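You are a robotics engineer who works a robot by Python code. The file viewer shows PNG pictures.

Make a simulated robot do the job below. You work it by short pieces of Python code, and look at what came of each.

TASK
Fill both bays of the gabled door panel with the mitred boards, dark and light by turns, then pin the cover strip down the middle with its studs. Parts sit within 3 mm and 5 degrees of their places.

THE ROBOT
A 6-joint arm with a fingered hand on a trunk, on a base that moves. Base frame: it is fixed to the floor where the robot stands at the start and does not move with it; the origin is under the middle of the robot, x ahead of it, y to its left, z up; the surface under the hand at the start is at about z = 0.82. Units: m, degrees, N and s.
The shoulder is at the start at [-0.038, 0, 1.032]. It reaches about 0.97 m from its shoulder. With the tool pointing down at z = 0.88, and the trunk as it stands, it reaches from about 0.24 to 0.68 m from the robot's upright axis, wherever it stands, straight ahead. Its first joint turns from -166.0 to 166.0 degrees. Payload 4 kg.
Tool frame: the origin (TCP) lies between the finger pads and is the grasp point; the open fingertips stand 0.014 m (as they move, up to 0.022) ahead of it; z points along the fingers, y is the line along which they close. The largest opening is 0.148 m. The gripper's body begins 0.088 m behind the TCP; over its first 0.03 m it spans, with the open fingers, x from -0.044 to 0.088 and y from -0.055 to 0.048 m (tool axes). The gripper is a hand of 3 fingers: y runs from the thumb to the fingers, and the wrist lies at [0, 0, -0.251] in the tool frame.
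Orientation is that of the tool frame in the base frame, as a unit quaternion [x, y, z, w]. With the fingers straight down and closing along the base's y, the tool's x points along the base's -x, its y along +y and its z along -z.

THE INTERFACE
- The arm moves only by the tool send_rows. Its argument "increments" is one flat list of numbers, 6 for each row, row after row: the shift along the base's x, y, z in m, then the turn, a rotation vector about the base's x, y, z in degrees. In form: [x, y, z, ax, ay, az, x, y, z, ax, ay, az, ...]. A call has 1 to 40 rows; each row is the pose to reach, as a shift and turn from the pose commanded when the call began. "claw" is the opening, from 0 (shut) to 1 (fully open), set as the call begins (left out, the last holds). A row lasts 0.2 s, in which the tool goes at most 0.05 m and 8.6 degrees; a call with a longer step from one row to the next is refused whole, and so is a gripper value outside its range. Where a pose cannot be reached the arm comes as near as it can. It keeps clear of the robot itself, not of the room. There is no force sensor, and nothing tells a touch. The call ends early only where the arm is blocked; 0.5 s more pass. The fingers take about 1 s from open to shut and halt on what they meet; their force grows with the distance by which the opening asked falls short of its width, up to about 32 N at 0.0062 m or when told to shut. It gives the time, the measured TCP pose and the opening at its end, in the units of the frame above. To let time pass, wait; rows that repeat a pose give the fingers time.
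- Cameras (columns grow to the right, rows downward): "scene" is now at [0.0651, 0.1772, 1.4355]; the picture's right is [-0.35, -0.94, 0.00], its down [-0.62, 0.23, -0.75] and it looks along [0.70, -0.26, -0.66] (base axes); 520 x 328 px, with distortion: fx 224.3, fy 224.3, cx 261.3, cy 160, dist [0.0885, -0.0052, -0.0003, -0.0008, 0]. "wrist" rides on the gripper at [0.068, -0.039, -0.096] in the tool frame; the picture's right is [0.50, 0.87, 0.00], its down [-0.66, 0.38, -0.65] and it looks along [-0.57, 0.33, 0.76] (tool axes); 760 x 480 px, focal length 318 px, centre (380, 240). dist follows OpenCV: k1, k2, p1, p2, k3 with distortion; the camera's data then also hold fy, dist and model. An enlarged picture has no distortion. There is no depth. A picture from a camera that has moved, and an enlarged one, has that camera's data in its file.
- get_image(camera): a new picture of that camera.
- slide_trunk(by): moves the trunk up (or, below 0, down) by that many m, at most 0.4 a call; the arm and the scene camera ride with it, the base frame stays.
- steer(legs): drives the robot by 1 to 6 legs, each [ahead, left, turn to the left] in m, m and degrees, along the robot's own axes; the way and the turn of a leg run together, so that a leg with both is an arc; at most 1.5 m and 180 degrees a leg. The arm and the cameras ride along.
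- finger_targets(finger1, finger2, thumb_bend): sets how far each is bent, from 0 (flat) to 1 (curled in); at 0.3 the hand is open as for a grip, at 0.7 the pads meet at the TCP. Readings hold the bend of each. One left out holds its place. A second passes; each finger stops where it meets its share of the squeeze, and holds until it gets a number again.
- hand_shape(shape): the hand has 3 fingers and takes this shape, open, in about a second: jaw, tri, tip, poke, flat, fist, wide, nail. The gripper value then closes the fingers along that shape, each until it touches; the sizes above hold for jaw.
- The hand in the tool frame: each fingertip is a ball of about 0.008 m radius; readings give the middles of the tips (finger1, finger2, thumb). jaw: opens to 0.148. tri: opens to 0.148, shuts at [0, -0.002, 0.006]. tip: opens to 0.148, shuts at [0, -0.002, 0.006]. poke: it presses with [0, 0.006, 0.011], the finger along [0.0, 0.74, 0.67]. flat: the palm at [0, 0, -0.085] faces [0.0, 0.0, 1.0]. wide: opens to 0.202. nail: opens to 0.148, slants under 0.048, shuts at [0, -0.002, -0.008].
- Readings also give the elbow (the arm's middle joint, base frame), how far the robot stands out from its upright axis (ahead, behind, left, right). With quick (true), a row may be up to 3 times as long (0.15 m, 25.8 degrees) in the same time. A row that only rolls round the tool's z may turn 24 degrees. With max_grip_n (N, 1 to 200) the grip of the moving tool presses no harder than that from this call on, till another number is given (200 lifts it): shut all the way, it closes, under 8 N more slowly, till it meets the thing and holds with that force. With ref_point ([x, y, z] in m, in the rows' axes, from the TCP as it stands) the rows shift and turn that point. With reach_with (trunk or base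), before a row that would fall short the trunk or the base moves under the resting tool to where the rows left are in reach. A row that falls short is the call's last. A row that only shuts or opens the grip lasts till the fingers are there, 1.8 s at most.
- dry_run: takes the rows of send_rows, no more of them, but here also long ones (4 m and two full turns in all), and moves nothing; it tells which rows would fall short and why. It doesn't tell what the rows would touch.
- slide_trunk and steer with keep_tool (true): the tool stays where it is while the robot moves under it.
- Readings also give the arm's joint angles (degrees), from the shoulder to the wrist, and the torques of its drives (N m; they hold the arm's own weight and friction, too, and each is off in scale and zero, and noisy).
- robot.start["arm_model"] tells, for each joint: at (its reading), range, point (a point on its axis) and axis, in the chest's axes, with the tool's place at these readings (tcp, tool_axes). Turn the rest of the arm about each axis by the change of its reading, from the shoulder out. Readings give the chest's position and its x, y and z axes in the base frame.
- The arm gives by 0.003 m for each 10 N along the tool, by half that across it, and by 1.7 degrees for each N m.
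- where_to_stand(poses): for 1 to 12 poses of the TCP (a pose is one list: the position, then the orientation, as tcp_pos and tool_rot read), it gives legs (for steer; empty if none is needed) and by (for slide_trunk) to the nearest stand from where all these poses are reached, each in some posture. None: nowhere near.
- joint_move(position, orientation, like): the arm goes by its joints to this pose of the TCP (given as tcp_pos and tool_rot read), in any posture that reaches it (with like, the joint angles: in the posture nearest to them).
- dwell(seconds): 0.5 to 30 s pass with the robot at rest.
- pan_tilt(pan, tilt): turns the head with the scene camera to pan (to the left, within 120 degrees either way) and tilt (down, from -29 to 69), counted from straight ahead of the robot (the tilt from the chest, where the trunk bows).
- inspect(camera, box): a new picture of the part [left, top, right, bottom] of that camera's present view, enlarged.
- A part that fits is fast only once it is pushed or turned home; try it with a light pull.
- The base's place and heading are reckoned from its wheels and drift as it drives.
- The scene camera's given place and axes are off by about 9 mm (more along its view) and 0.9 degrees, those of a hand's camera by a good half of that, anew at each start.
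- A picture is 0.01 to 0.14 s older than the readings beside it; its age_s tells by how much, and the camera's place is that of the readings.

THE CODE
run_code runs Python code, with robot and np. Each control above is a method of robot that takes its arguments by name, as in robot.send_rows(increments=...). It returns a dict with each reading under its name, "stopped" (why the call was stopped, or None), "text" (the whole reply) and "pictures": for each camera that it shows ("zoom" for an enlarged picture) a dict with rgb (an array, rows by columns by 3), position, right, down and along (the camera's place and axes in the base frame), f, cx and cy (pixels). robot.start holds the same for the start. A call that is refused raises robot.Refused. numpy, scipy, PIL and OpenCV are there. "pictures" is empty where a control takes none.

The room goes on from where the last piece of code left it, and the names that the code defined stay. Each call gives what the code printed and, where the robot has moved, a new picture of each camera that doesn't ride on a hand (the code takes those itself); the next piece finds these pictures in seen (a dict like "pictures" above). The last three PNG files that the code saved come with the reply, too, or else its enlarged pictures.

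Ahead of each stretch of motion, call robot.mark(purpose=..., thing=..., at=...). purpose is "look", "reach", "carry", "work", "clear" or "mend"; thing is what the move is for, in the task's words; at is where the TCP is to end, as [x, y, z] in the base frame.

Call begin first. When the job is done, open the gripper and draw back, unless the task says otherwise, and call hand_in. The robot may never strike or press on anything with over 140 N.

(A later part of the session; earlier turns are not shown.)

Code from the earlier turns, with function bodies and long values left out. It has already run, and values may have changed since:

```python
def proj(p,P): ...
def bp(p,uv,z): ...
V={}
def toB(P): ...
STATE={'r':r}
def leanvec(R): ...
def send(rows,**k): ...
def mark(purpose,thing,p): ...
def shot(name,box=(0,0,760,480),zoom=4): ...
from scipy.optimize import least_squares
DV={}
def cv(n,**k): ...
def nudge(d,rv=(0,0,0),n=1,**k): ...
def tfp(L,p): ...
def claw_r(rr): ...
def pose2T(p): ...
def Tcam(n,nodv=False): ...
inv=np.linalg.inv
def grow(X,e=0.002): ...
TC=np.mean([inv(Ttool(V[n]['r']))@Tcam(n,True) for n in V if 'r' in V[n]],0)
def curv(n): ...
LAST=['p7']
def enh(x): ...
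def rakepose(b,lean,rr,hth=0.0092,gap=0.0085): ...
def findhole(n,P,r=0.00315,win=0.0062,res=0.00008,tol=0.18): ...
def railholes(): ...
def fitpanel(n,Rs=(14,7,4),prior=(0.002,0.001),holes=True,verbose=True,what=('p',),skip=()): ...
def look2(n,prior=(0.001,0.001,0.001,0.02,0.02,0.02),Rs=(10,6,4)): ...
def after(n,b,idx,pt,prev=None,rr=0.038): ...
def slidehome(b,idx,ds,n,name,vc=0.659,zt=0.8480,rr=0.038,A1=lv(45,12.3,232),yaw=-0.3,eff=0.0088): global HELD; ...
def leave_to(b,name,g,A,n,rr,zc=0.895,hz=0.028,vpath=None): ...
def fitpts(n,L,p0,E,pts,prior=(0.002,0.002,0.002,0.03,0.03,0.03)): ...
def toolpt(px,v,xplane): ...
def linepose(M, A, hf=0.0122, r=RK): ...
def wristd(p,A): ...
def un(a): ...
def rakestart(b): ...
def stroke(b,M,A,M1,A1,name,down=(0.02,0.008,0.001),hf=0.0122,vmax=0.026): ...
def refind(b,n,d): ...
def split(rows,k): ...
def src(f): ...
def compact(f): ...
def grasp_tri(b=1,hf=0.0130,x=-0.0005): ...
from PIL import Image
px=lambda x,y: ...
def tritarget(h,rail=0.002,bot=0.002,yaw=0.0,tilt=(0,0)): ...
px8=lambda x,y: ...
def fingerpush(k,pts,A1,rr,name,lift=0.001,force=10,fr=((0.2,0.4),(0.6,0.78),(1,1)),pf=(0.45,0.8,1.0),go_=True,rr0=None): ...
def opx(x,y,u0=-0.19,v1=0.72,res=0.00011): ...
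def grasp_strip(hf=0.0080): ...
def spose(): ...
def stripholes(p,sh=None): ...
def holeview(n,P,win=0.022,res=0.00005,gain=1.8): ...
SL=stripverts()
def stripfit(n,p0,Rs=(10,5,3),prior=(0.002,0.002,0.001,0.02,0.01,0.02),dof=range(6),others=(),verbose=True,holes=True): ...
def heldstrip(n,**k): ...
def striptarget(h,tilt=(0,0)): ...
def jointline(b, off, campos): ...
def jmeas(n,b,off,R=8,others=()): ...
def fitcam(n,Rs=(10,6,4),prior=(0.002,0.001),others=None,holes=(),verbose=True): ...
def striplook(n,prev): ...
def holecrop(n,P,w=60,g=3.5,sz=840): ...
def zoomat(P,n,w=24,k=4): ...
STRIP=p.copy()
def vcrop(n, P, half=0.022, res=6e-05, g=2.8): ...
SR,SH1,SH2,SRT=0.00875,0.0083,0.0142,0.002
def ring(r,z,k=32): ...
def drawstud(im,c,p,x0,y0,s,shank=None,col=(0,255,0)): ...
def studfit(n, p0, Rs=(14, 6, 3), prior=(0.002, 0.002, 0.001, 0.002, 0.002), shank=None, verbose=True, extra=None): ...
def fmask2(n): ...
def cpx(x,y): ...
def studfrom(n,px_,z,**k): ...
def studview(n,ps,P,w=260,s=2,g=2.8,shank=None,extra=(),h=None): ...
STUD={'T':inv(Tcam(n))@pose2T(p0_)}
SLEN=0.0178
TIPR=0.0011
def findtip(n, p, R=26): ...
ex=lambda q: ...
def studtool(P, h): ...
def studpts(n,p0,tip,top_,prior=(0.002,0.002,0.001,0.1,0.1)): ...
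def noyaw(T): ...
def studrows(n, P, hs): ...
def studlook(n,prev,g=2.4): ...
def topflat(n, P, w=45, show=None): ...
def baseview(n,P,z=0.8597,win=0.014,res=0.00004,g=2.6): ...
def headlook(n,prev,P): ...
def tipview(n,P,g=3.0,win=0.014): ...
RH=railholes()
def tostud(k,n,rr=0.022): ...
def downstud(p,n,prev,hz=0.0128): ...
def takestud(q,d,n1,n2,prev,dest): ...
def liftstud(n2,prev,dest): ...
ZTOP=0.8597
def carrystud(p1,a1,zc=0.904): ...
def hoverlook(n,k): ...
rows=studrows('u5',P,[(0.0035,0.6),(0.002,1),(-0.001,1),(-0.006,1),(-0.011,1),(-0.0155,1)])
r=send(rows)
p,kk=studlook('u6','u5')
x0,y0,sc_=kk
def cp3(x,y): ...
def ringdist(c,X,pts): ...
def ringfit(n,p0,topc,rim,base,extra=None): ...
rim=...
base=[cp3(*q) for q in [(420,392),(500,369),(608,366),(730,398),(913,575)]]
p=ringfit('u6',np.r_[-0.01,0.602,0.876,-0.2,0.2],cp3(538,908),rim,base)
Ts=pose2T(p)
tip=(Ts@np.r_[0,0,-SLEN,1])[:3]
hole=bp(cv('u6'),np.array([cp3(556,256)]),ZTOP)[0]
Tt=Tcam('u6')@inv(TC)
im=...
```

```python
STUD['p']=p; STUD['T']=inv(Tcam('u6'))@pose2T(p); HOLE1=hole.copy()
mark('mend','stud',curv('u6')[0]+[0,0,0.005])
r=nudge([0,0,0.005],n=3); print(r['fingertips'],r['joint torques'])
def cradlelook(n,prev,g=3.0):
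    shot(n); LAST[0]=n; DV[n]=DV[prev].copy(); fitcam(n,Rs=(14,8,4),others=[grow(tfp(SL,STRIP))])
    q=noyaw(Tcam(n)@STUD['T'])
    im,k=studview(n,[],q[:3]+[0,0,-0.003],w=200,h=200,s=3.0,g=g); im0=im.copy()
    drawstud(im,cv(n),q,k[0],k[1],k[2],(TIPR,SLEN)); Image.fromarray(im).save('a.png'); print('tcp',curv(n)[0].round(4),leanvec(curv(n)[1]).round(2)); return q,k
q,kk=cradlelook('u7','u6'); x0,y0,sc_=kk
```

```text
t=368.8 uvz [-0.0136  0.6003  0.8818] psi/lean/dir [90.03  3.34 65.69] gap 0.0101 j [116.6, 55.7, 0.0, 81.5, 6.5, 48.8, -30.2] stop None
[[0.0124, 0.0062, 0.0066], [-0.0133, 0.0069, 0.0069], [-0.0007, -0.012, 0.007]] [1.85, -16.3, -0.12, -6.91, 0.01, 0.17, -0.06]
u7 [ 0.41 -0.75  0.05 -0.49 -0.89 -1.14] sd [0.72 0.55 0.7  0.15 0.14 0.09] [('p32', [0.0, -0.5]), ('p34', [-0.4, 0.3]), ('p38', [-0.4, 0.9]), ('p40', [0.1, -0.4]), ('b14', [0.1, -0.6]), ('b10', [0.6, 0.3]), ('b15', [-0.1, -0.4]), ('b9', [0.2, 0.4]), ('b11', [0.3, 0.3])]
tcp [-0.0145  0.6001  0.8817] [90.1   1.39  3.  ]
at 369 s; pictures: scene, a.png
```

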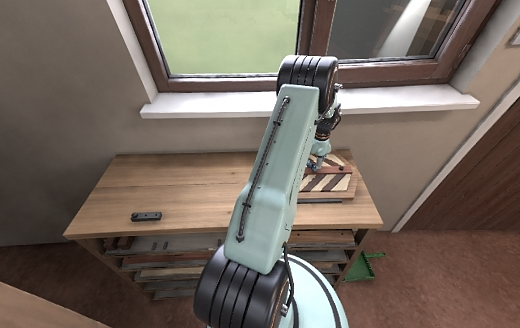

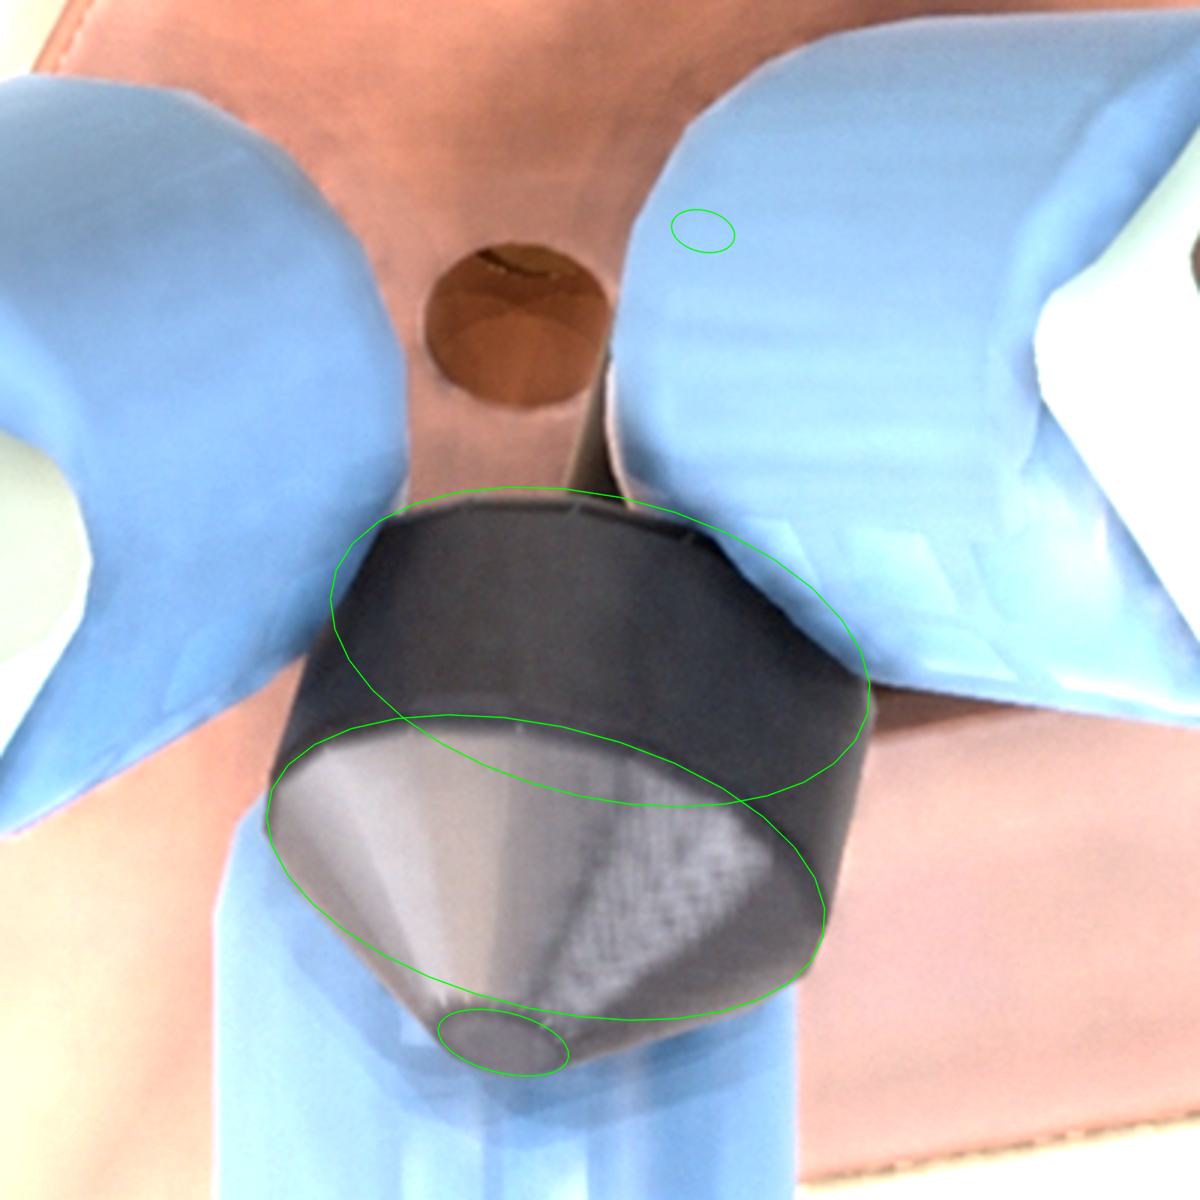

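```python
def edgepts(n,X,p,R=5,sign=0):
    pass
rim=[cpx(*q) for q in [(270,790),(325,746),(410,722),(520,724),(635,753),(822,895),(829,925),(810,975),(264,825)]]
base=[cpx(*q) for q in [(385,521),(470,499),(580,503),(695,533),(876,707)]]
q7=ringfit('u7',q,cpx(502,1045),rim,base)
def report(n,p,holepx=None):
    Ts=pose2T(p); tip=(Ts@np.r_[0,0,-SLEN,1])[:3]
    hole=bp(cv(n),np.array([holepx]),ZTOP)[0] if holepx is not None else HOLE1
    Tt=Tcam(n)@inv(TC)
    print('axis',Ts[:3,2].round(3),round(np.degrees(np.arccos(Ts[2,2])),1),'tip-hole',((tip-hole)*1000).round(2),'base-hole',((p[:3]-hole)*1000).round(2),'hole-RH',((hole-RH[1])*1000).round(2),'tcp-hole',((Tt[:3,3]-hole)*1000).round(2))
    print('tips-hole',[(((Tt@np.r_[t,1])[:3]-hole)*1000).round(1).tolist() for t in STATE['r']['fingertips']])
    print('tips in stud',[((inv(Ts)@Tt@np.r_[t,1])[:3]*1000).round(1).tolist() for t in STATE['r']['fingertips']])
    return tip,hole
tip,hole=report('u7',q7,cpx(518,326))
# shank silhouette check
c=cv('u7'); Ts=pose2T(q7); C=Tcam('u7')[:3,3]
for px_ in [(567,490),(588,418),(607,348)]:
    d=bp(c,np.array([cpx(*px_)]),ZTOP)[0]-C; d/=np.linalg.norm(d); nrm=np.cross(d,Ts[:3,2]); nrm/=np.linalg.norm(nrm)
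    A=np.c_[d,-Ts[:3,2],nrm]; s=np.linalg.solve(A,q7[:3]-C); print('along stud',round(s[1]*1000,1),'radius',round(s[2]*1000,2))
# what went wrong before
T5=inv(Tcam('u5'))@pose2T(np.array([-0.01087465,0.60262256,0.88109323,0.0549809,-0.01819784,0.]))
print('had it stayed:',(((Tcam('u6')@T5)@np.r_[0,0,-SLEN,1])[:3]-HOLE1)*1000)
```

```text
[-0.0163  0.6038  0.8817] [-0.8 22. ] res [-0.1  2.  -1.4  0.5 -0.1 -0.3 -0.2 -1.  -1.1 -0.1 -0.8 -1.4  0.5  1.9
  2.  -1.2] sd [ 0.22  0.13  0.34  7.48 11.27]
axis [0.375 0.014 0.927] 22.0 tip-hole [-9.21  2.77  5.48] base-hole [-2.54  3.03 21.98] hole-RH [-0.15 -0.89  9.68] tcp-hole [-0.72 -0.71 22.02]
tips-hole [[-13.3, 5.1, 15.4], [12.4, 5.8, 14.4], [-0.2, -13.1, 15.6]]
tips in stud [[-7.5, 2.2, -10.1], [16.7, 2.9, -1.3], [4.6, -16.0, -5.2]]
along stud -6.3 radius -2.48
along stud -9.3 radius -2.43
along stud -12.3 radius -2.43
had it stayed: [ -0.40493129   0.90367294 -14.87702015]
at 369 s; pictures: none, as the robot has not moved
```

```python
STUD['p']=q7; STUD['T']=inv(Tcam('u7'))@pose2T(q7); HOLE1=(HOLE1+hole)/2
d=np.array([0.0086,-0.0028,-0.0038])
mark('mend','stud',curv('u7')[0]+d)
r=send([np.r_[toB(d*np.array([f,f,g])),0,0,0] for f,g in [(0.3,0.1),(0.65,0.4),(0.9,0.8),(1,1)]]); print(r['fingertips'],r['joint torques'])
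q,kk=cradlelook('u8','u7'); x0,y0,sc_=kk
tip,hole=report('u8',q)
```

```text
t=370.0 uvz [-0.0046  0.599   0.8793] psi/lean/dir [90.03  3.34 65.69] gap 0.0103 j [117.4, 56.2, 0.0, 81.2, 6.4, 48.7, -31.0] stop None
[[0.0124, 0.0062, 0.0066], [-0.0115, 0.0071, 0.006], [-0.0007, -0.012, 0.007]] [1.33, -16.39, -0.12, -6.54, 0.01, 0.09, 0.04]
u8 [ 2.2   0.45 -0.07  0.19 -1.05 -0.89] sd [0.73 0.53 0.7  0.14 0.14 0.08] [('p32', [-0.1, -0.3]), ('p34', [-0.3, 0.3]), ('p38', [-0.4, 1.0]), ('p40', [-0.1, -0.5]), ('b14', [0.1, -0.6]), ('b10', [0.6, 0.4]), ('b15', [-0.1, -0.3]), ('b9', [0.3, 0.6]), ('b11', [0.3, 0.3])]
tcp [-0.0061  0.5971  0.8791] [90.09  1.38  2.96]
axis [0.375 0.014 0.927] 22.0 tip-hole [-0.81 -0.19  2.9 ] base-hole [ 5.86  0.05 19.4 ] hole-RH [-0.17 -0.88  9.68] tcp-hole [ 7.68 -3.69 19.43]
tips-hole [[-4.9, 2.1, 12.8], [19.0, 3.1, 12.8], [8.2, -16.0, 13.0]]
tips in stud [[-7.5, 2.2, -10.1], [14.7, 3.1, -1.1], [4.6, -16.0, -5.2]]
at 370 s; pictures: scene, a.png
```

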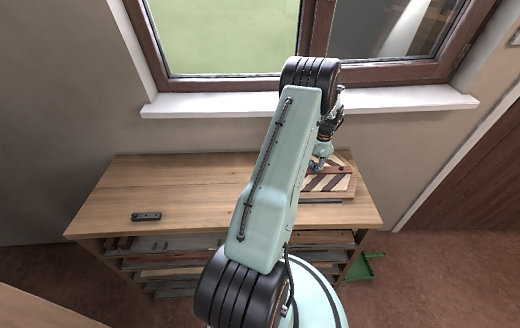

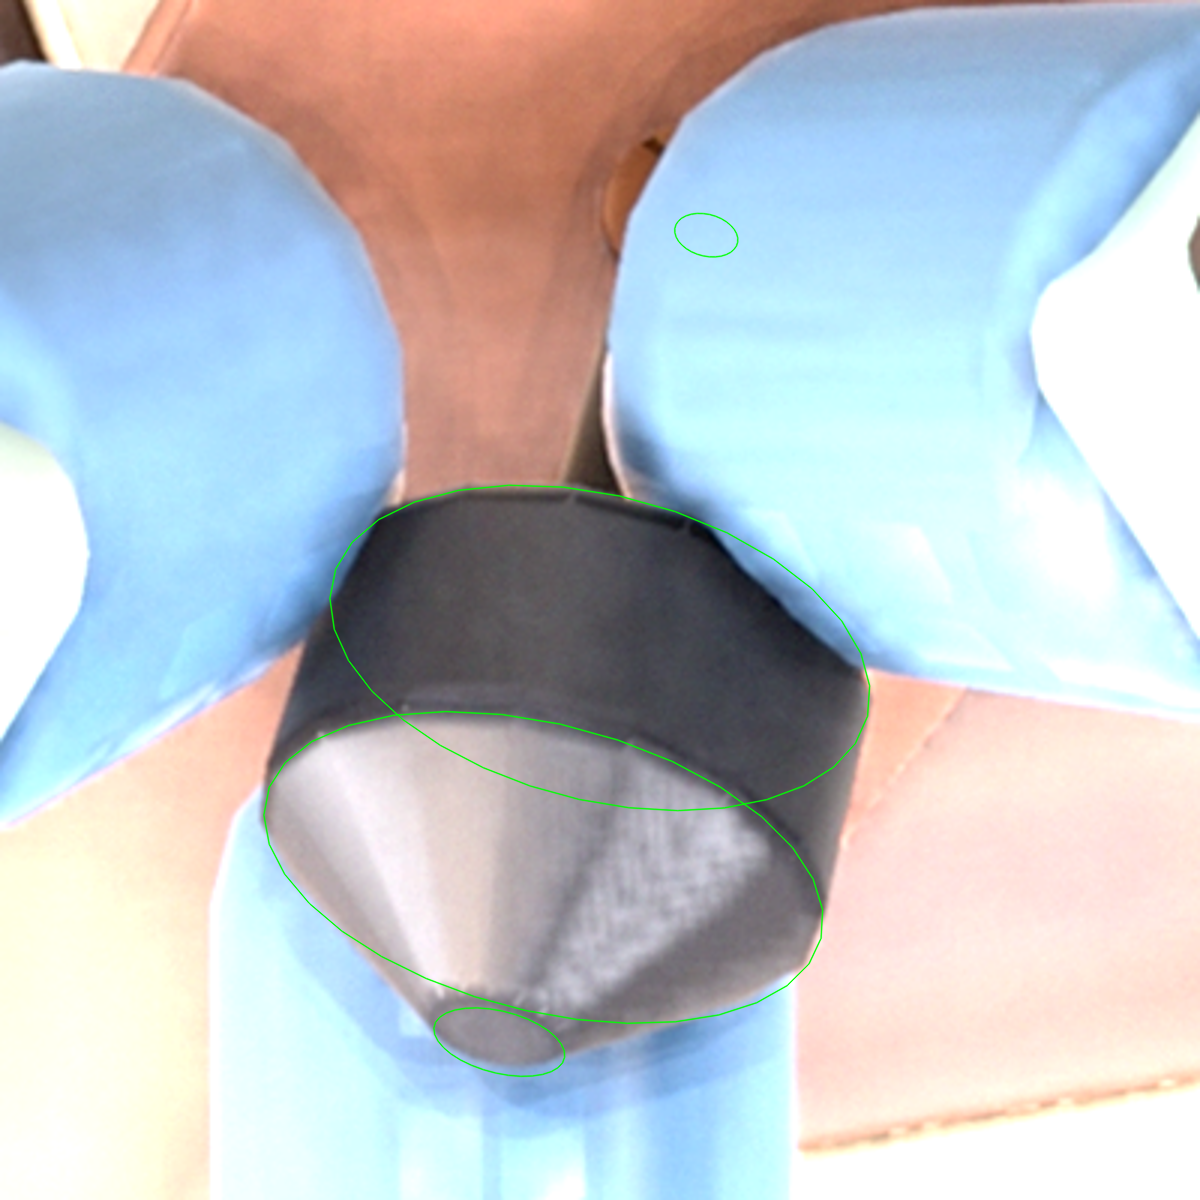

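```python
d=np.array([0.0002,0.0001,-0.0045])
r=nudge(d,n=3); print(r['fingertips'],r['joint torques'])
q,kk=cradlelook('u9','u8'); x0,y0,sc_=kk
tip,hole=report('u9',q)
```

```text
t=370.9 uvz [-0.0042  0.5988  0.8745] psi/lean/dir [90.03  3.34 65.69] gap 0.01 j [117.4, 56.7, 0.0, 81.0, 6.5, 48.4, -31.1] stop None
[[0.0124, 0.0062, 0.0066], [-0.0115, 0.0071, 0.006], [-0.0007, -0.012, 0.007]] [1.82, -16.64, -0.05, -6.72, 0.01, 0.1, -0.03]
u9 [-0.03 -1.89 -0.19 -0.   -0.45  0.13] sd [0.7  0.53 0.71 0.14 0.14 0.08] [('p32', [0.1, -0.5]), ('p34', [-0.7, 0.2]), ('p38', [-0.5, 0.8]), ('p40', [0.1, -0.3]), ('b14', [0.2, -0.6]), ('b10', [0.7, 0.3]), ('b15', [-0.0, -0.2]), ('b9', [0.2, 0.6]), ('b11', [0.3, 0.3])]
tcp [-0.0053  0.5973  0.8747] [90.11  1.4   2.98]
axis [0.375 0.014 0.927] 22.0 tip-hole [ 0.05  0.01 -1.56] base-hole [ 6.73  0.26 14.94] hole-RH [-0.17 -0.88  9.68] tcp-hole [ 8.55 -3.48 14.97]
tips-hole [[-4.0, 2.4, 8.4], [19.9, 3.3, 8.3], [9.1, -15.8, 8.6]]
tips in stud [[-7.5, 2.2, -10.1], [14.7, 3.1, -1.1], [4.6, -16.0, -5.2]]
at 371 s; pictures: scene, a.png
```

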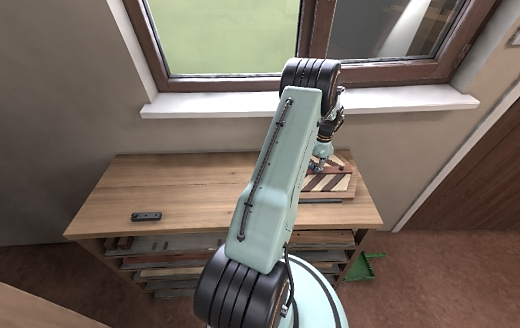

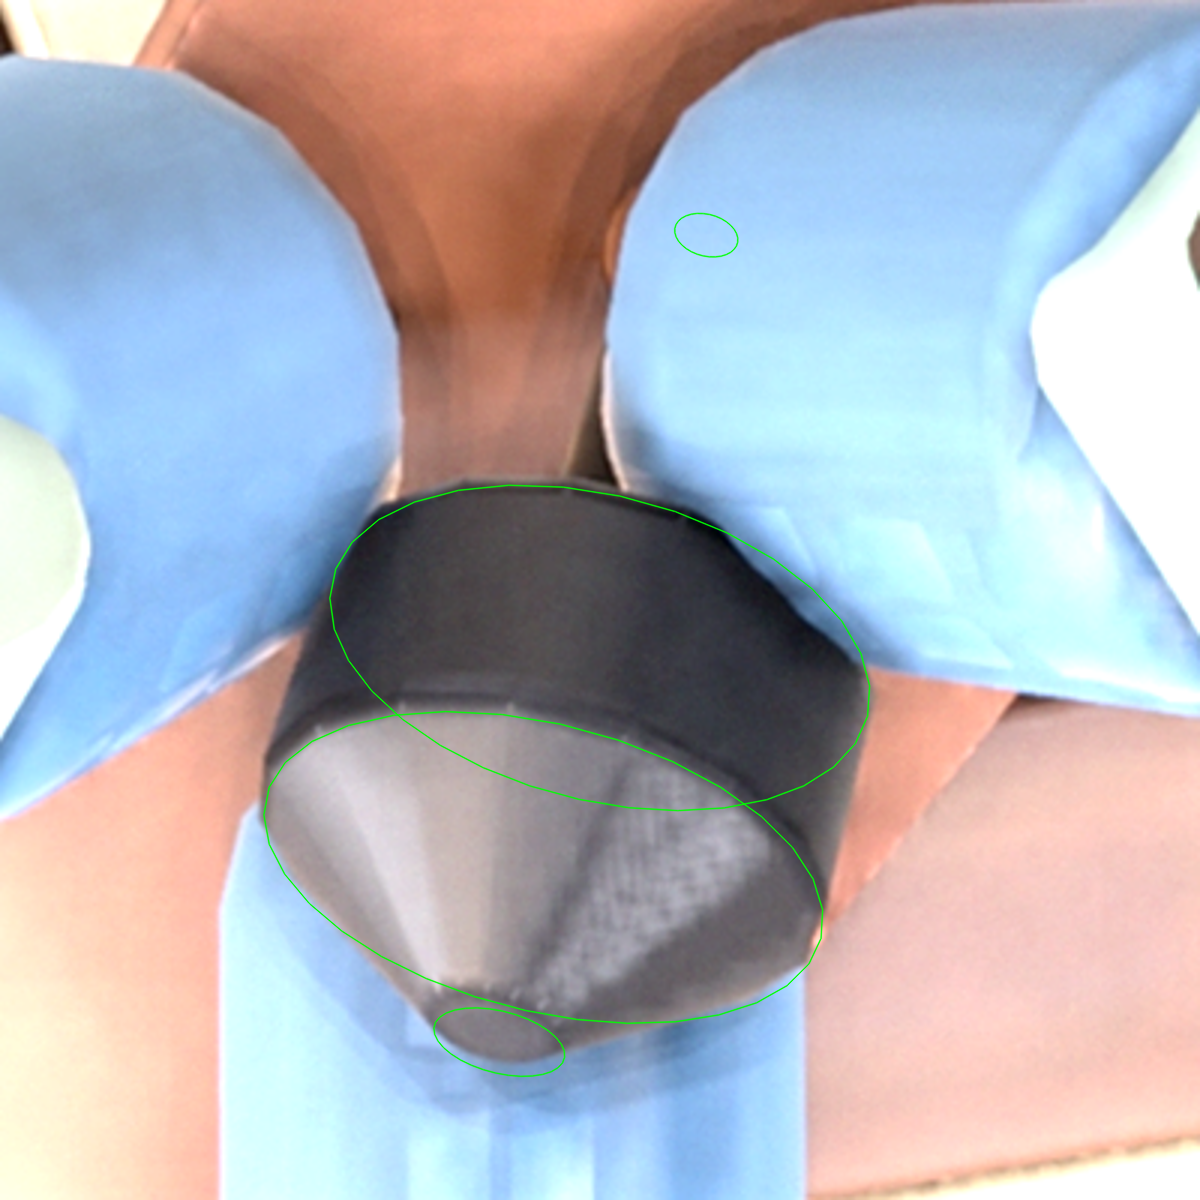

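```python
d=np.array([-0.0068,0.0026,0.0])
mark('mend','stud',curv('u9')[0]+d)
r=nudge(d,n=5); print(r['fingertips'],r['joint torques'])
q,kk=cradlelook('u10','u9'); x0,y0,sc_=kk
tip,hole=report('u10',q)
```

```text
t=372.4 uvz [-0.0112  0.6012  0.8741] psi/lean/dir [90.03  3.34 65.69] gap 0.0103 j [116.7, 56.6, 0.0, 81.2, 6.6, 48.2, -30.4] stop None
[[0.0091, 0.0056, 0.0042], [-0.0094, 0.0057, 0.005], [0.0004, -0.0102, 0.0046]] [1.6, -16.32, -0.38, -6.92, 0.07, 0.15, -0.04]
u10 [-0.01 -0.41  0.56  0.89  0.56  0.03] sd [0.69 0.52 0.69 0.14 0.13 0.08] [('p32', [0.1, -0.5]), ('p34', [-0.5, 0.3]), ('p38', [-0.5, 0.8]), ('p40', [-0.1, -0.3]), ('b14', [0.1, -0.6]), ('b10', [0.5, 0.4]), ('b15', [-0.0, -0.3]), ('b9', [0.3, 0.6]), ('b11', [0.3, 0.3])]
tcp [-0.0124  0.5998  0.8741] [90.1   1.38  2.98]
axis [0.375 0.014 0.927] 22.0 tip-hole [-7.05  2.54 -2.17] base-hole [-0.39  2.79 14.34] hole-RH [-0.17 -0.88  9.68] tcp-hole [ 1.44 -0.95 14.37]
tips-hole [[-7.8, 4.4, 10.1], [10.7, 4.5, 8.9], [1.0, -11.4, 10.3]]
tips in stud [[-5.3, 1.7, -6.7], [12.3, 1.7, -0.9], [2.8, -14.1, -3.4]]
at 372 s; pictures: scene, a.png
```

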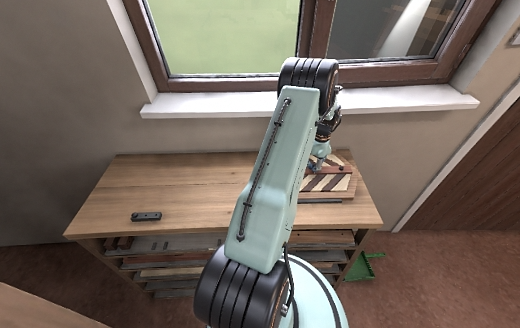

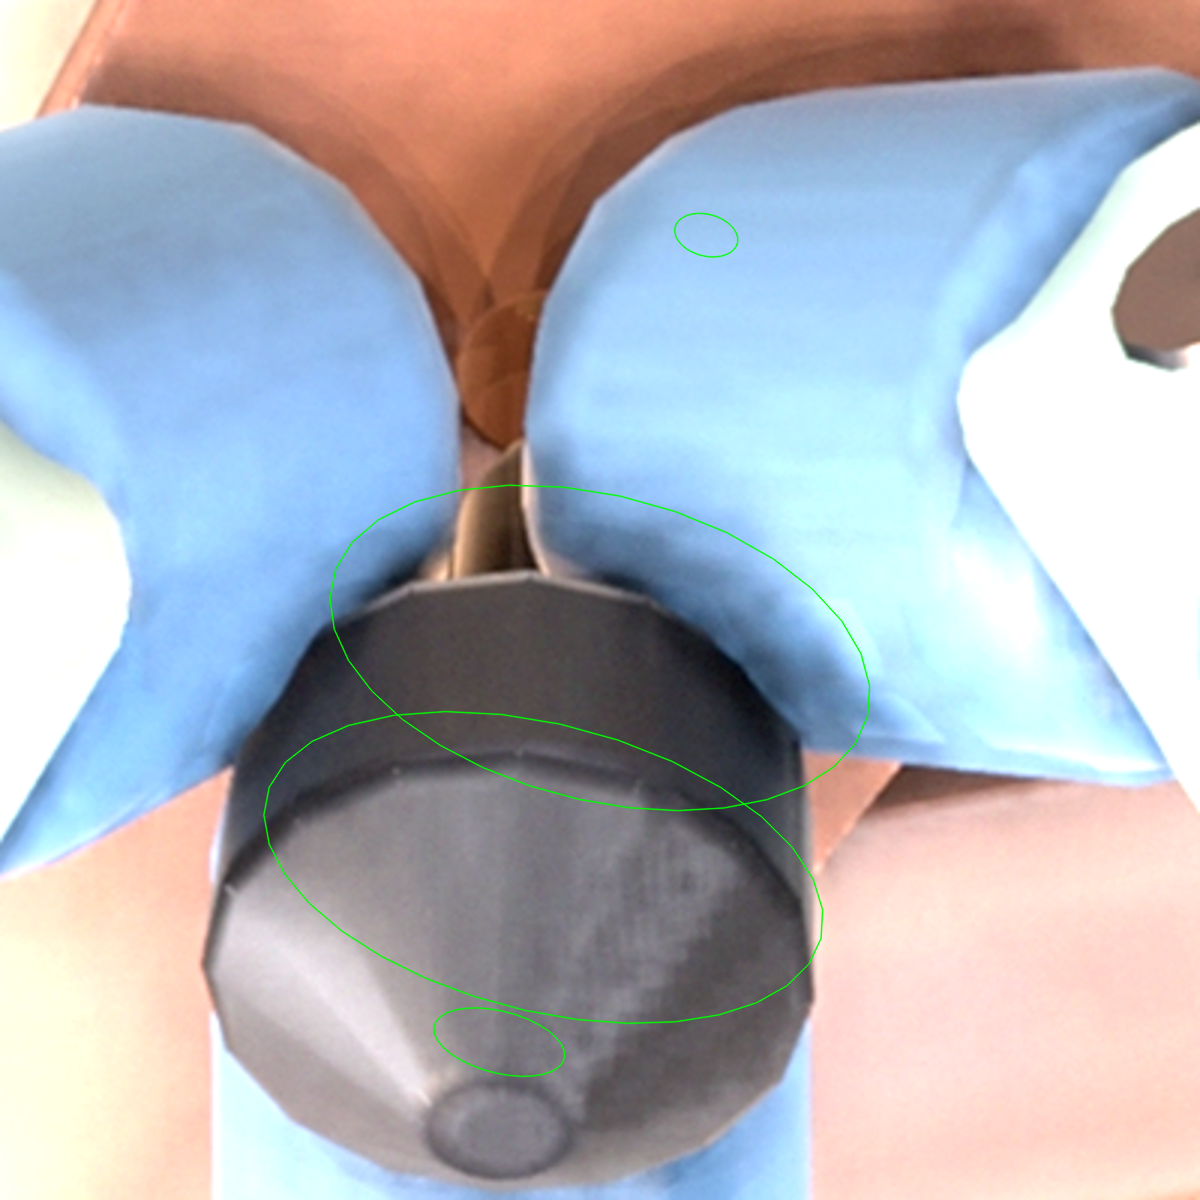

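```python
rim=[cpx(*q_) for q_ in [(205,965),(226,888),(295,812),(397,764),(520,748),(640,778),(812,1000),(780,1085),(228,1050),(300,1125),(700,1148)]]
base=[cpx(*q_) for q_ in [(320,633),(413,586),(530,571),(650,597),(800,738)]]
q10=ringfit('u10',np.r_[-0.012,0.6,0.878,0,0],cpx(500,1128),rim,base)
tip,hole=report('u10',q10)
STUD['p']=q10; STUD['T']=inv(Tcam('u10'))@pose2T(q10)
def shankprof(n,p,pts):
    c=cv(n); Ts=pose2T(p); C=Tcam(n)[:3,3]
    for px_ in pts:
        d=bp(c,np.array([px_]),ZTOP)[0]-C; d/=np.linalg.norm(d); nrm=np.cross(d,Ts[:3,2]); nrm/=np.linalg.norm(nrm)
        A=np.c_[d,-Ts[:3,2],nrm]; s=np.linalg.solve(A,p[:3]-C); print('along stud',round(s[1]*1000,1),'radius',round(s[2]*1000,2))
shankprof('u10',q10,[cpx(453,570),cpx(459,512),cpx(485,472),cpx(520,440)])
im,k2=studview('u10',[q10],q10[:3]+[0,0,-0.008],w=150,h=150,s=4.0,shank=(TIPR,SLEN),g=3,extra=[(ring(0.0034,0)+HOLE1,(0,255,255)),(tfp(ring(0.0025,-0.013),q10),(255,255,0))]); Image.fromarray(im).save('a.png')
```

```text
[-0.0124  0.6023  0.8803] [-1.4  1.5] res [-0.1  0.3 -1.  -0.1  0.5  0.2 -1.1  0.5 -0.2 -0.6 -0.9  0.4  1.2  0.8
  0.5  0.  -0.  -0.6] sd [0.19 0.11 0.24 7.23 7.07]
axis [0.026 0.024 0.999] 2.0 tip-hole [0.99 1.07 2.82] base-hole [ 1.45  1.5  20.6 ] hole-RH [-0.17 -0.88  9.68] tcp-hole [ 1.44 -0.95 14.37]
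tips-hole [[-7.8, 4.4, 10.1], [10.7, 4.5, 8.9], [1.0, -11.4, 10.3]]
tips in stud [[-9.0, 3.2, -10.7], [9.5, 3.3, -11.4], [-0.2, -12.6, -10.6]]
along stud -11.4 radius -2.85
along stud -14.6 radius -2.85
along stud -17.1 radius -2.11
along stud -19.2 radius -1.01
at 372 s; pictures: a.png
```

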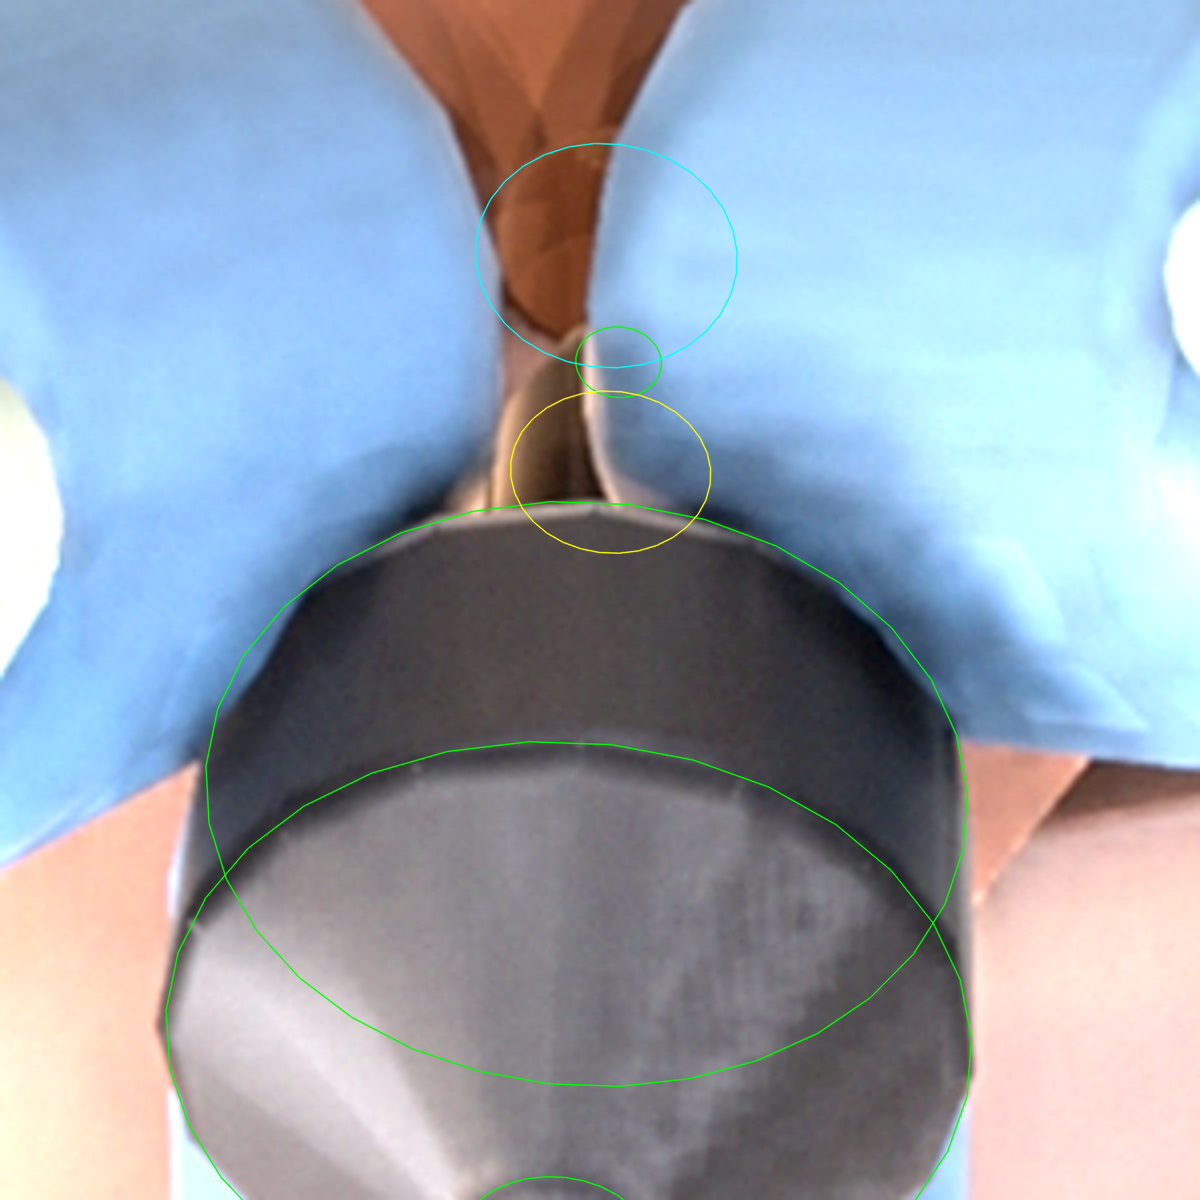

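```python
print([round(claw_r(x),4) for x in (0.0106,0.013,0.014,0.017,0.022)])
print({k:v for k,v in STATE['r'].items() if k not in('pictures','text')})
for nm,Tt_ in (('u5',T5),('now',STUD['T'])):
    Ts=TC@Tt_; print(nm,'base in tool',(Ts[:3,3]*1000).round(2),'mid head',((Ts@np.r_[0,0,0.007,1])[:3]*1000).round(2),'axis',Ts[:3,2].round(3))
print(V['u5']['r']['fingertips'],V['u4']['r']['fingertips'])
```

```text
[0.0351, 0.0676, 0.0811, 0.1216, 0.1892]
{'stopped': None, 'clock': 372.4, 'tcp_pos': [0.3694, -0.4744, 0.8741], 'tool_rot': [0.948, 0.316, 0.003, -0.029], 'finger_gap': 0.0103, 'shape': 'jaw', 'bend': [0.69, 0.69, 0.68], 'fingertips': [[0.0091, 0.0056, 0.0042], [-0.0094, 0.0057, 0.005], [0.0004, -0.0102, 0.0046]], 'joint angles': [116.7, 56.6, 0.0, 81.2, 6.6, 48.2, -30.4], 'joint torques': [1.6, -16.32, -0.38, -6.92, 0.07, 0.15, -0.04], 'elbow': [0.3387, -0.2207, 1.341], "joints allow a turn about the tool's z of": [200.0, -140.0], 'trunk travel left (down, up)': [-0.302, 0.015], 'robot x, y, heading': [0.2714, 0.107, 38.1], 'stands out': [0.26, 0.342, 0.321, 0.59], 'chest position': [0.2356, 0.0787, 1.1567], 'chest axes': [[0.7845, 0.6127, -0.0961], [-0.6155, 0.7881, 0.0], [0.0758, 0.0592, 0.9954]], 'head pan, tilt': [-92.1, 45.0]}
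u5 base in tool [-0.09  2.09 14.12] mid head [0.06 1.7  7.13] axis [ 0.021 -0.056 -0.998]
now base in tool [ 0.13  2.12 -6.35] mid head [  0.12   1.93 -13.35] axis [-0.002 -0.028 -1.   ]
[[0.0129, 0.0072, 0.0057], [-0.013, 0.0078, 0.0057], [0.0002, -0.0136, 0.007]] [[0.0148, 0.0077, 0.0056], [-0.013, 0.0078, 0.0057], [0.0001, -0.0146, 0.0059]]
at 372 s; pictures: none, as the robot has not moved
```

```python
d=np.array([-0.0011,-0.0009,0.0])
r=nudge(d,n=2); print(r['fingertips'],r['joint torques'])
def cradle2(n,prev):
    shot(n); LAST[0]=n; DV[n]=DV[prev].copy(); fitcam(n,Rs=(14,8,4),others=[grow(tfp(SL,STRIP))])
    q=noyaw(Tcam(n)@STUD['T']); tip,hole=report(n,q)
    im,k=studview(n,[q],q[:3]+[0,0,-0.003],w=200,h=200,s=3.0,shank=(TIPR,SLEN),g=3,extra=[(ring(0.0034,0)+HOLE1,(0,255,255))]); Image.fromarray(im).save('a.png'); return q,k
q,kk=cradle2('u11','u10'); x0,y0,sc_=kk
```

```text
t=373.1 uvz [-0.012   0.5995  0.8743] psi/lean/dir [90.03  3.34 65.69] gap 0.0092 j [116.7, 56.4, 0.0, 81.6, 6.6, 48.0, -30.4] stop None
[[0.0091, 0.0049, 0.0044], [-0.0094, 0.0057, 0.005], [0.0004, -0.0102, 0.0046]] [1.7, -16.24, -0.34, -6.99, 0.04, 0.13, 0.0]
u11 [ 0.83 -0.21  0.76 -0.89  0.13 -0.65] sd [0.69 0.52 0.68 0.14 0.13 0.08] [('p32', [0.0, -0.4]), ('p34', [-0.4, 0.2]), ('p38', [-0.3, 0.9]), ('p40', [0.0, -0.4]), ('b14', [0.0, -0.7]), ('b10', [0.5, 0.4]), ('b15', [-0.1, -0.3]), ('b9', [0.4, 0.5]), ('b11', [0.3, 0.3])]
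axis [0.026 0.024 0.999] 2.0 tip-hole [-0.03 -0.05  2.74] base-hole [ 0.43  0.37 20.52] hole-RH [-0.17 -0.88  9.68] tcp-hole [ 0.42 -2.08 14.29]
tips-hole [[-8.8, 2.6, 9.9], [9.7, 3.4, 8.8], [-0.1, -12.5, 10.2]]
tips in stud [[-9.0, 2.5, -10.8], [9.5, 3.3, -11.4], [-0.2, -12.6, -10.6]]
at 373 s; pictures: scene, a.png
```

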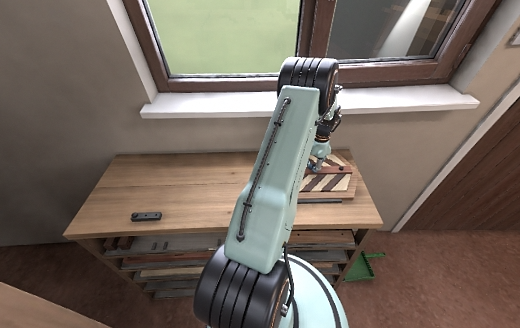

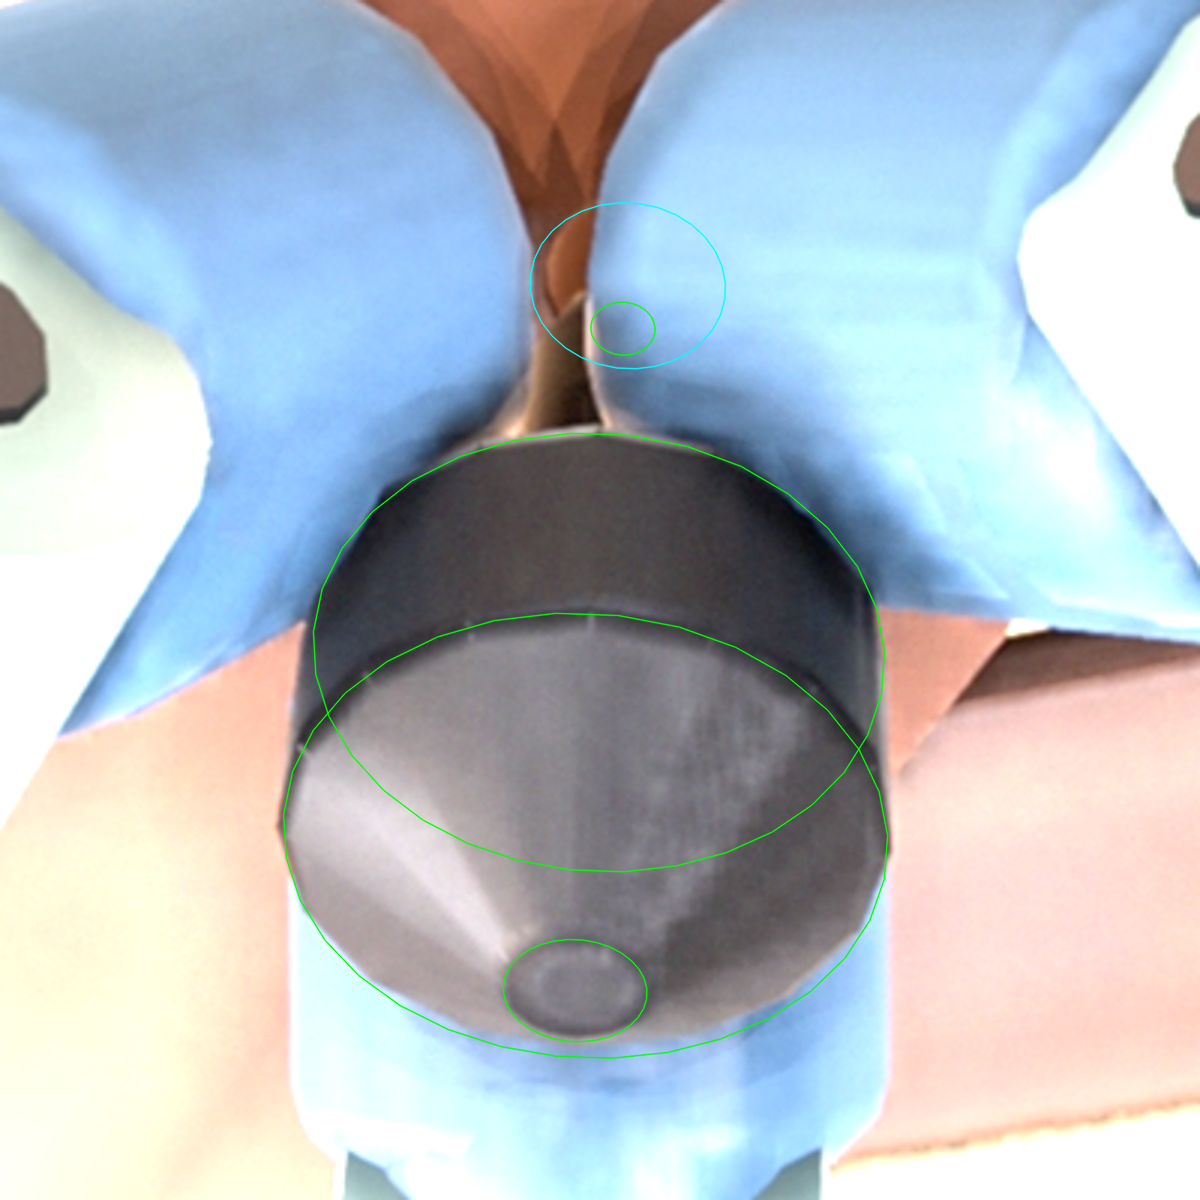

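```python
r=send([np.zeros(6)]*2,claw=claw_r(0.0142)); print(r['fingertips'],r['finger_gap'],r['joint torques'])
q,kk=cradle2('u12','u11'); x0,y0,sc_=kk
```

```text
t=373.8 uvz [-0.0118  0.5995  0.8743] psi/lean/dir [90.03  3.34 65.69] gap 0.0118 j [116.7, 56.4, 0.0, 81.6, 6.6, 48.0, -30.4] stop None
[[0.0104, 0.0067, 0.0038], [-0.0081, 0.0076, 0.0047], [0.0001, -0.0133, 0.0047]] 0.0118 [1.49, -16.54, -0.46, -6.57, 0.04, 0.1, 0.0]
u12 [ 0.88 -0.18  0.81 -0.81  0.19 -0.66] sd [0.69 0.52 0.68 0.14 0.13 0.08] [('p32', [0.0, -0.4]), ('p34', [-0.4, 0.2]), ('p38', [-0.3, 0.9]), ('p40', [0.0, -0.4]), ('b14', [0.0, -0.7]), ('b10', [0.5, 0.4]), ('b15', [-0.1, -0.3]), ('b9', [0.4, 0.5]), ('b11', [0.3, 0.3])]
axis [0.026 0.024 0.999] 2.0 tip-hole [0.1  0.06 2.78] base-hole [ 0.57  0.49 20.57] hole-RH [-0.17 -0.88  9.68] tcp-hole [ 0.55 -1.96 14.34]
tips-hole [[-10.0, 4.5, 10.4], [8.5, 5.4, 9.1], [0.4, -15.5, 10.3]]
tips in stud [[-10.3, 4.3, -10.3], [8.2, 5.2, -11.2], [0.1, -15.7, -10.6]]
at 374 s; pictures: scene, a.png
```

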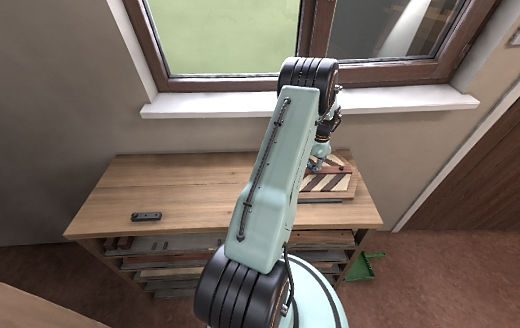

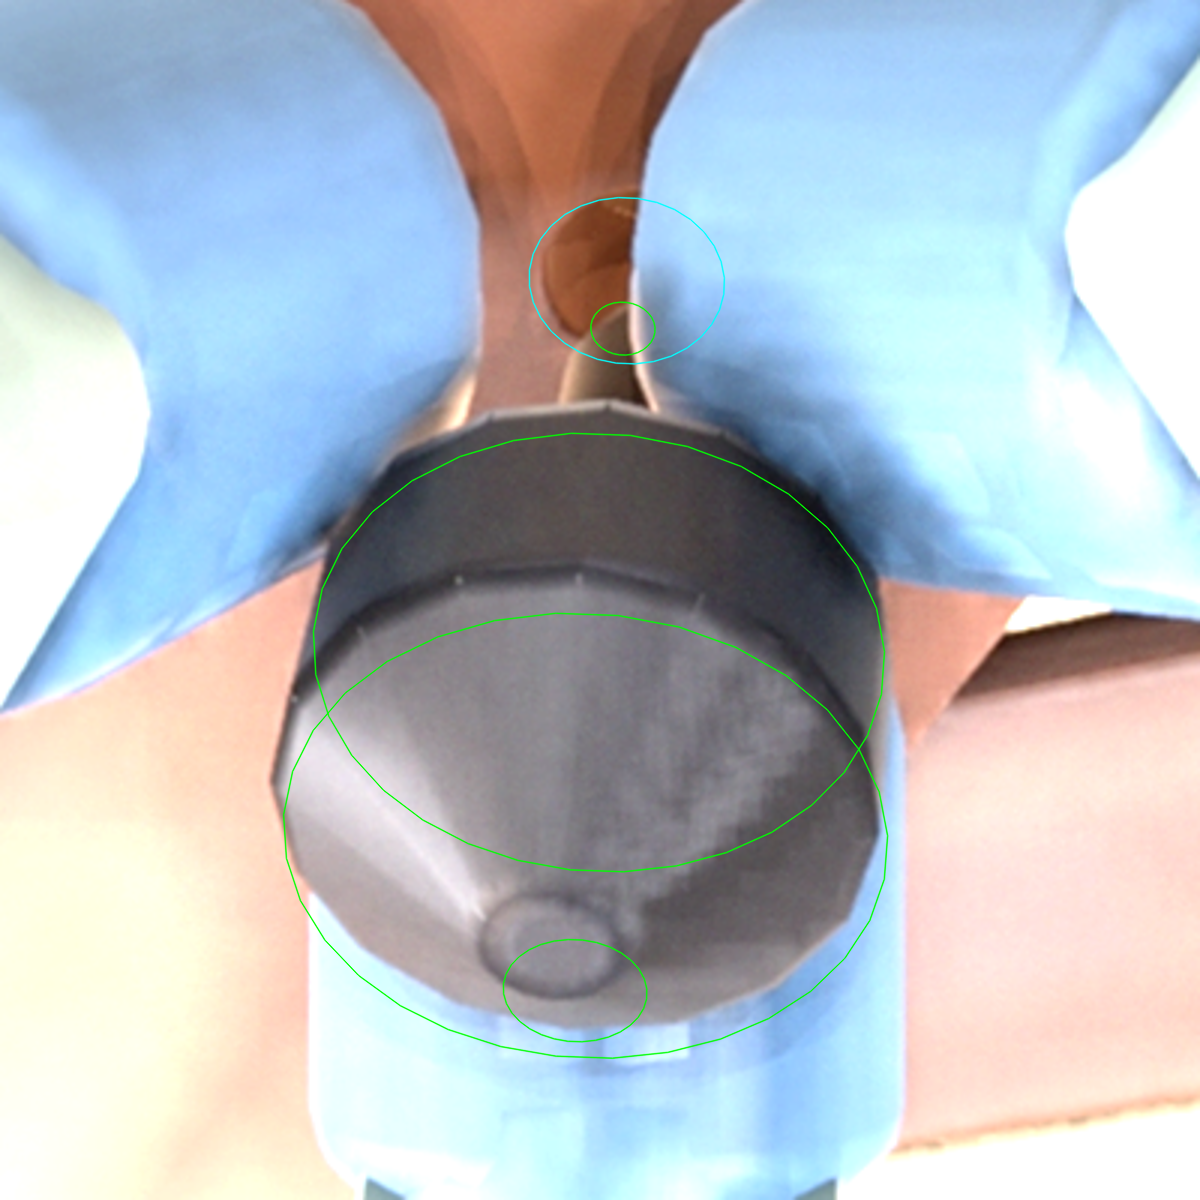

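```python
rim=[cpx(*q_) for q_ in [(273,785),(292,695),(358,625),(457,577),(578,565),(703,595),(880,830),(848,920),(778,985),(570,1027),(455,1008)]]
base=[cpx(*q_) for q_ in [(385,467),(492,411),(610,400),(722,429),(820,495),(881,578),(329,535)]]
q12=ringfit('u12',q,cpx(553,945),rim,base)
tip,hole=report('u12',q12)
shankprof('u12',q12,[cpx(560,398),cpx(570,357),cpx(590,333),cpx(620,308)])
STUD['p']=q12; STUD['T']=inv(Tcam('u12'))@pose2T(q12)
im,k2=studview('u12',[q12],q12[:3]+[0,0,-0.008],w=150,h=150,s=4.0,shank=(TIPR,SLEN),g=3,extra=[(ring(0.0032,0)+HOLE1,(0,255,255)),(tfp(ring(0.0025,-0.0145),q12),(255,255,0))]); Image.fromarray(im).save('a.png')
```

```text
[-0.014   0.6009  0.88  ] [2.1 0.7] res [ 0.2  0.6 -0.  -0.8  0.4 -0.  -0.3 -0.1 -0.8 -0.5 -0.   1.7 -0.7  0.3
  0.5  0.5  1.   0.9 -1.5 -1.2] sd [0.17 0.09 0.22 6.48 6.49]
axis [ 0.012 -0.037  0.999] 2.2 tip-hole [-0.39  0.83  2.52] base-hole [-0.17  0.18 20.31] hole-RH [-0.17 -0.88  9.68] tcp-hole [ 0.55 -1.96 14.34]
tips-hole [[-10.0, 4.5, 10.4], [8.5, 5.4, 9.1], [0.4, -15.5, 10.3]]
tips in stud [[-9.7, 4.0, -10.1], [8.8, 4.8, -11.3], [0.7, -16.0, -9.4]]
along stud -12.3 radius -2.55
along stud -14.9 radius -2.47
along stud -16.5 radius -1.95
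along stud -18.4 radius -1.08
at 374 s; pictures: a.png
```

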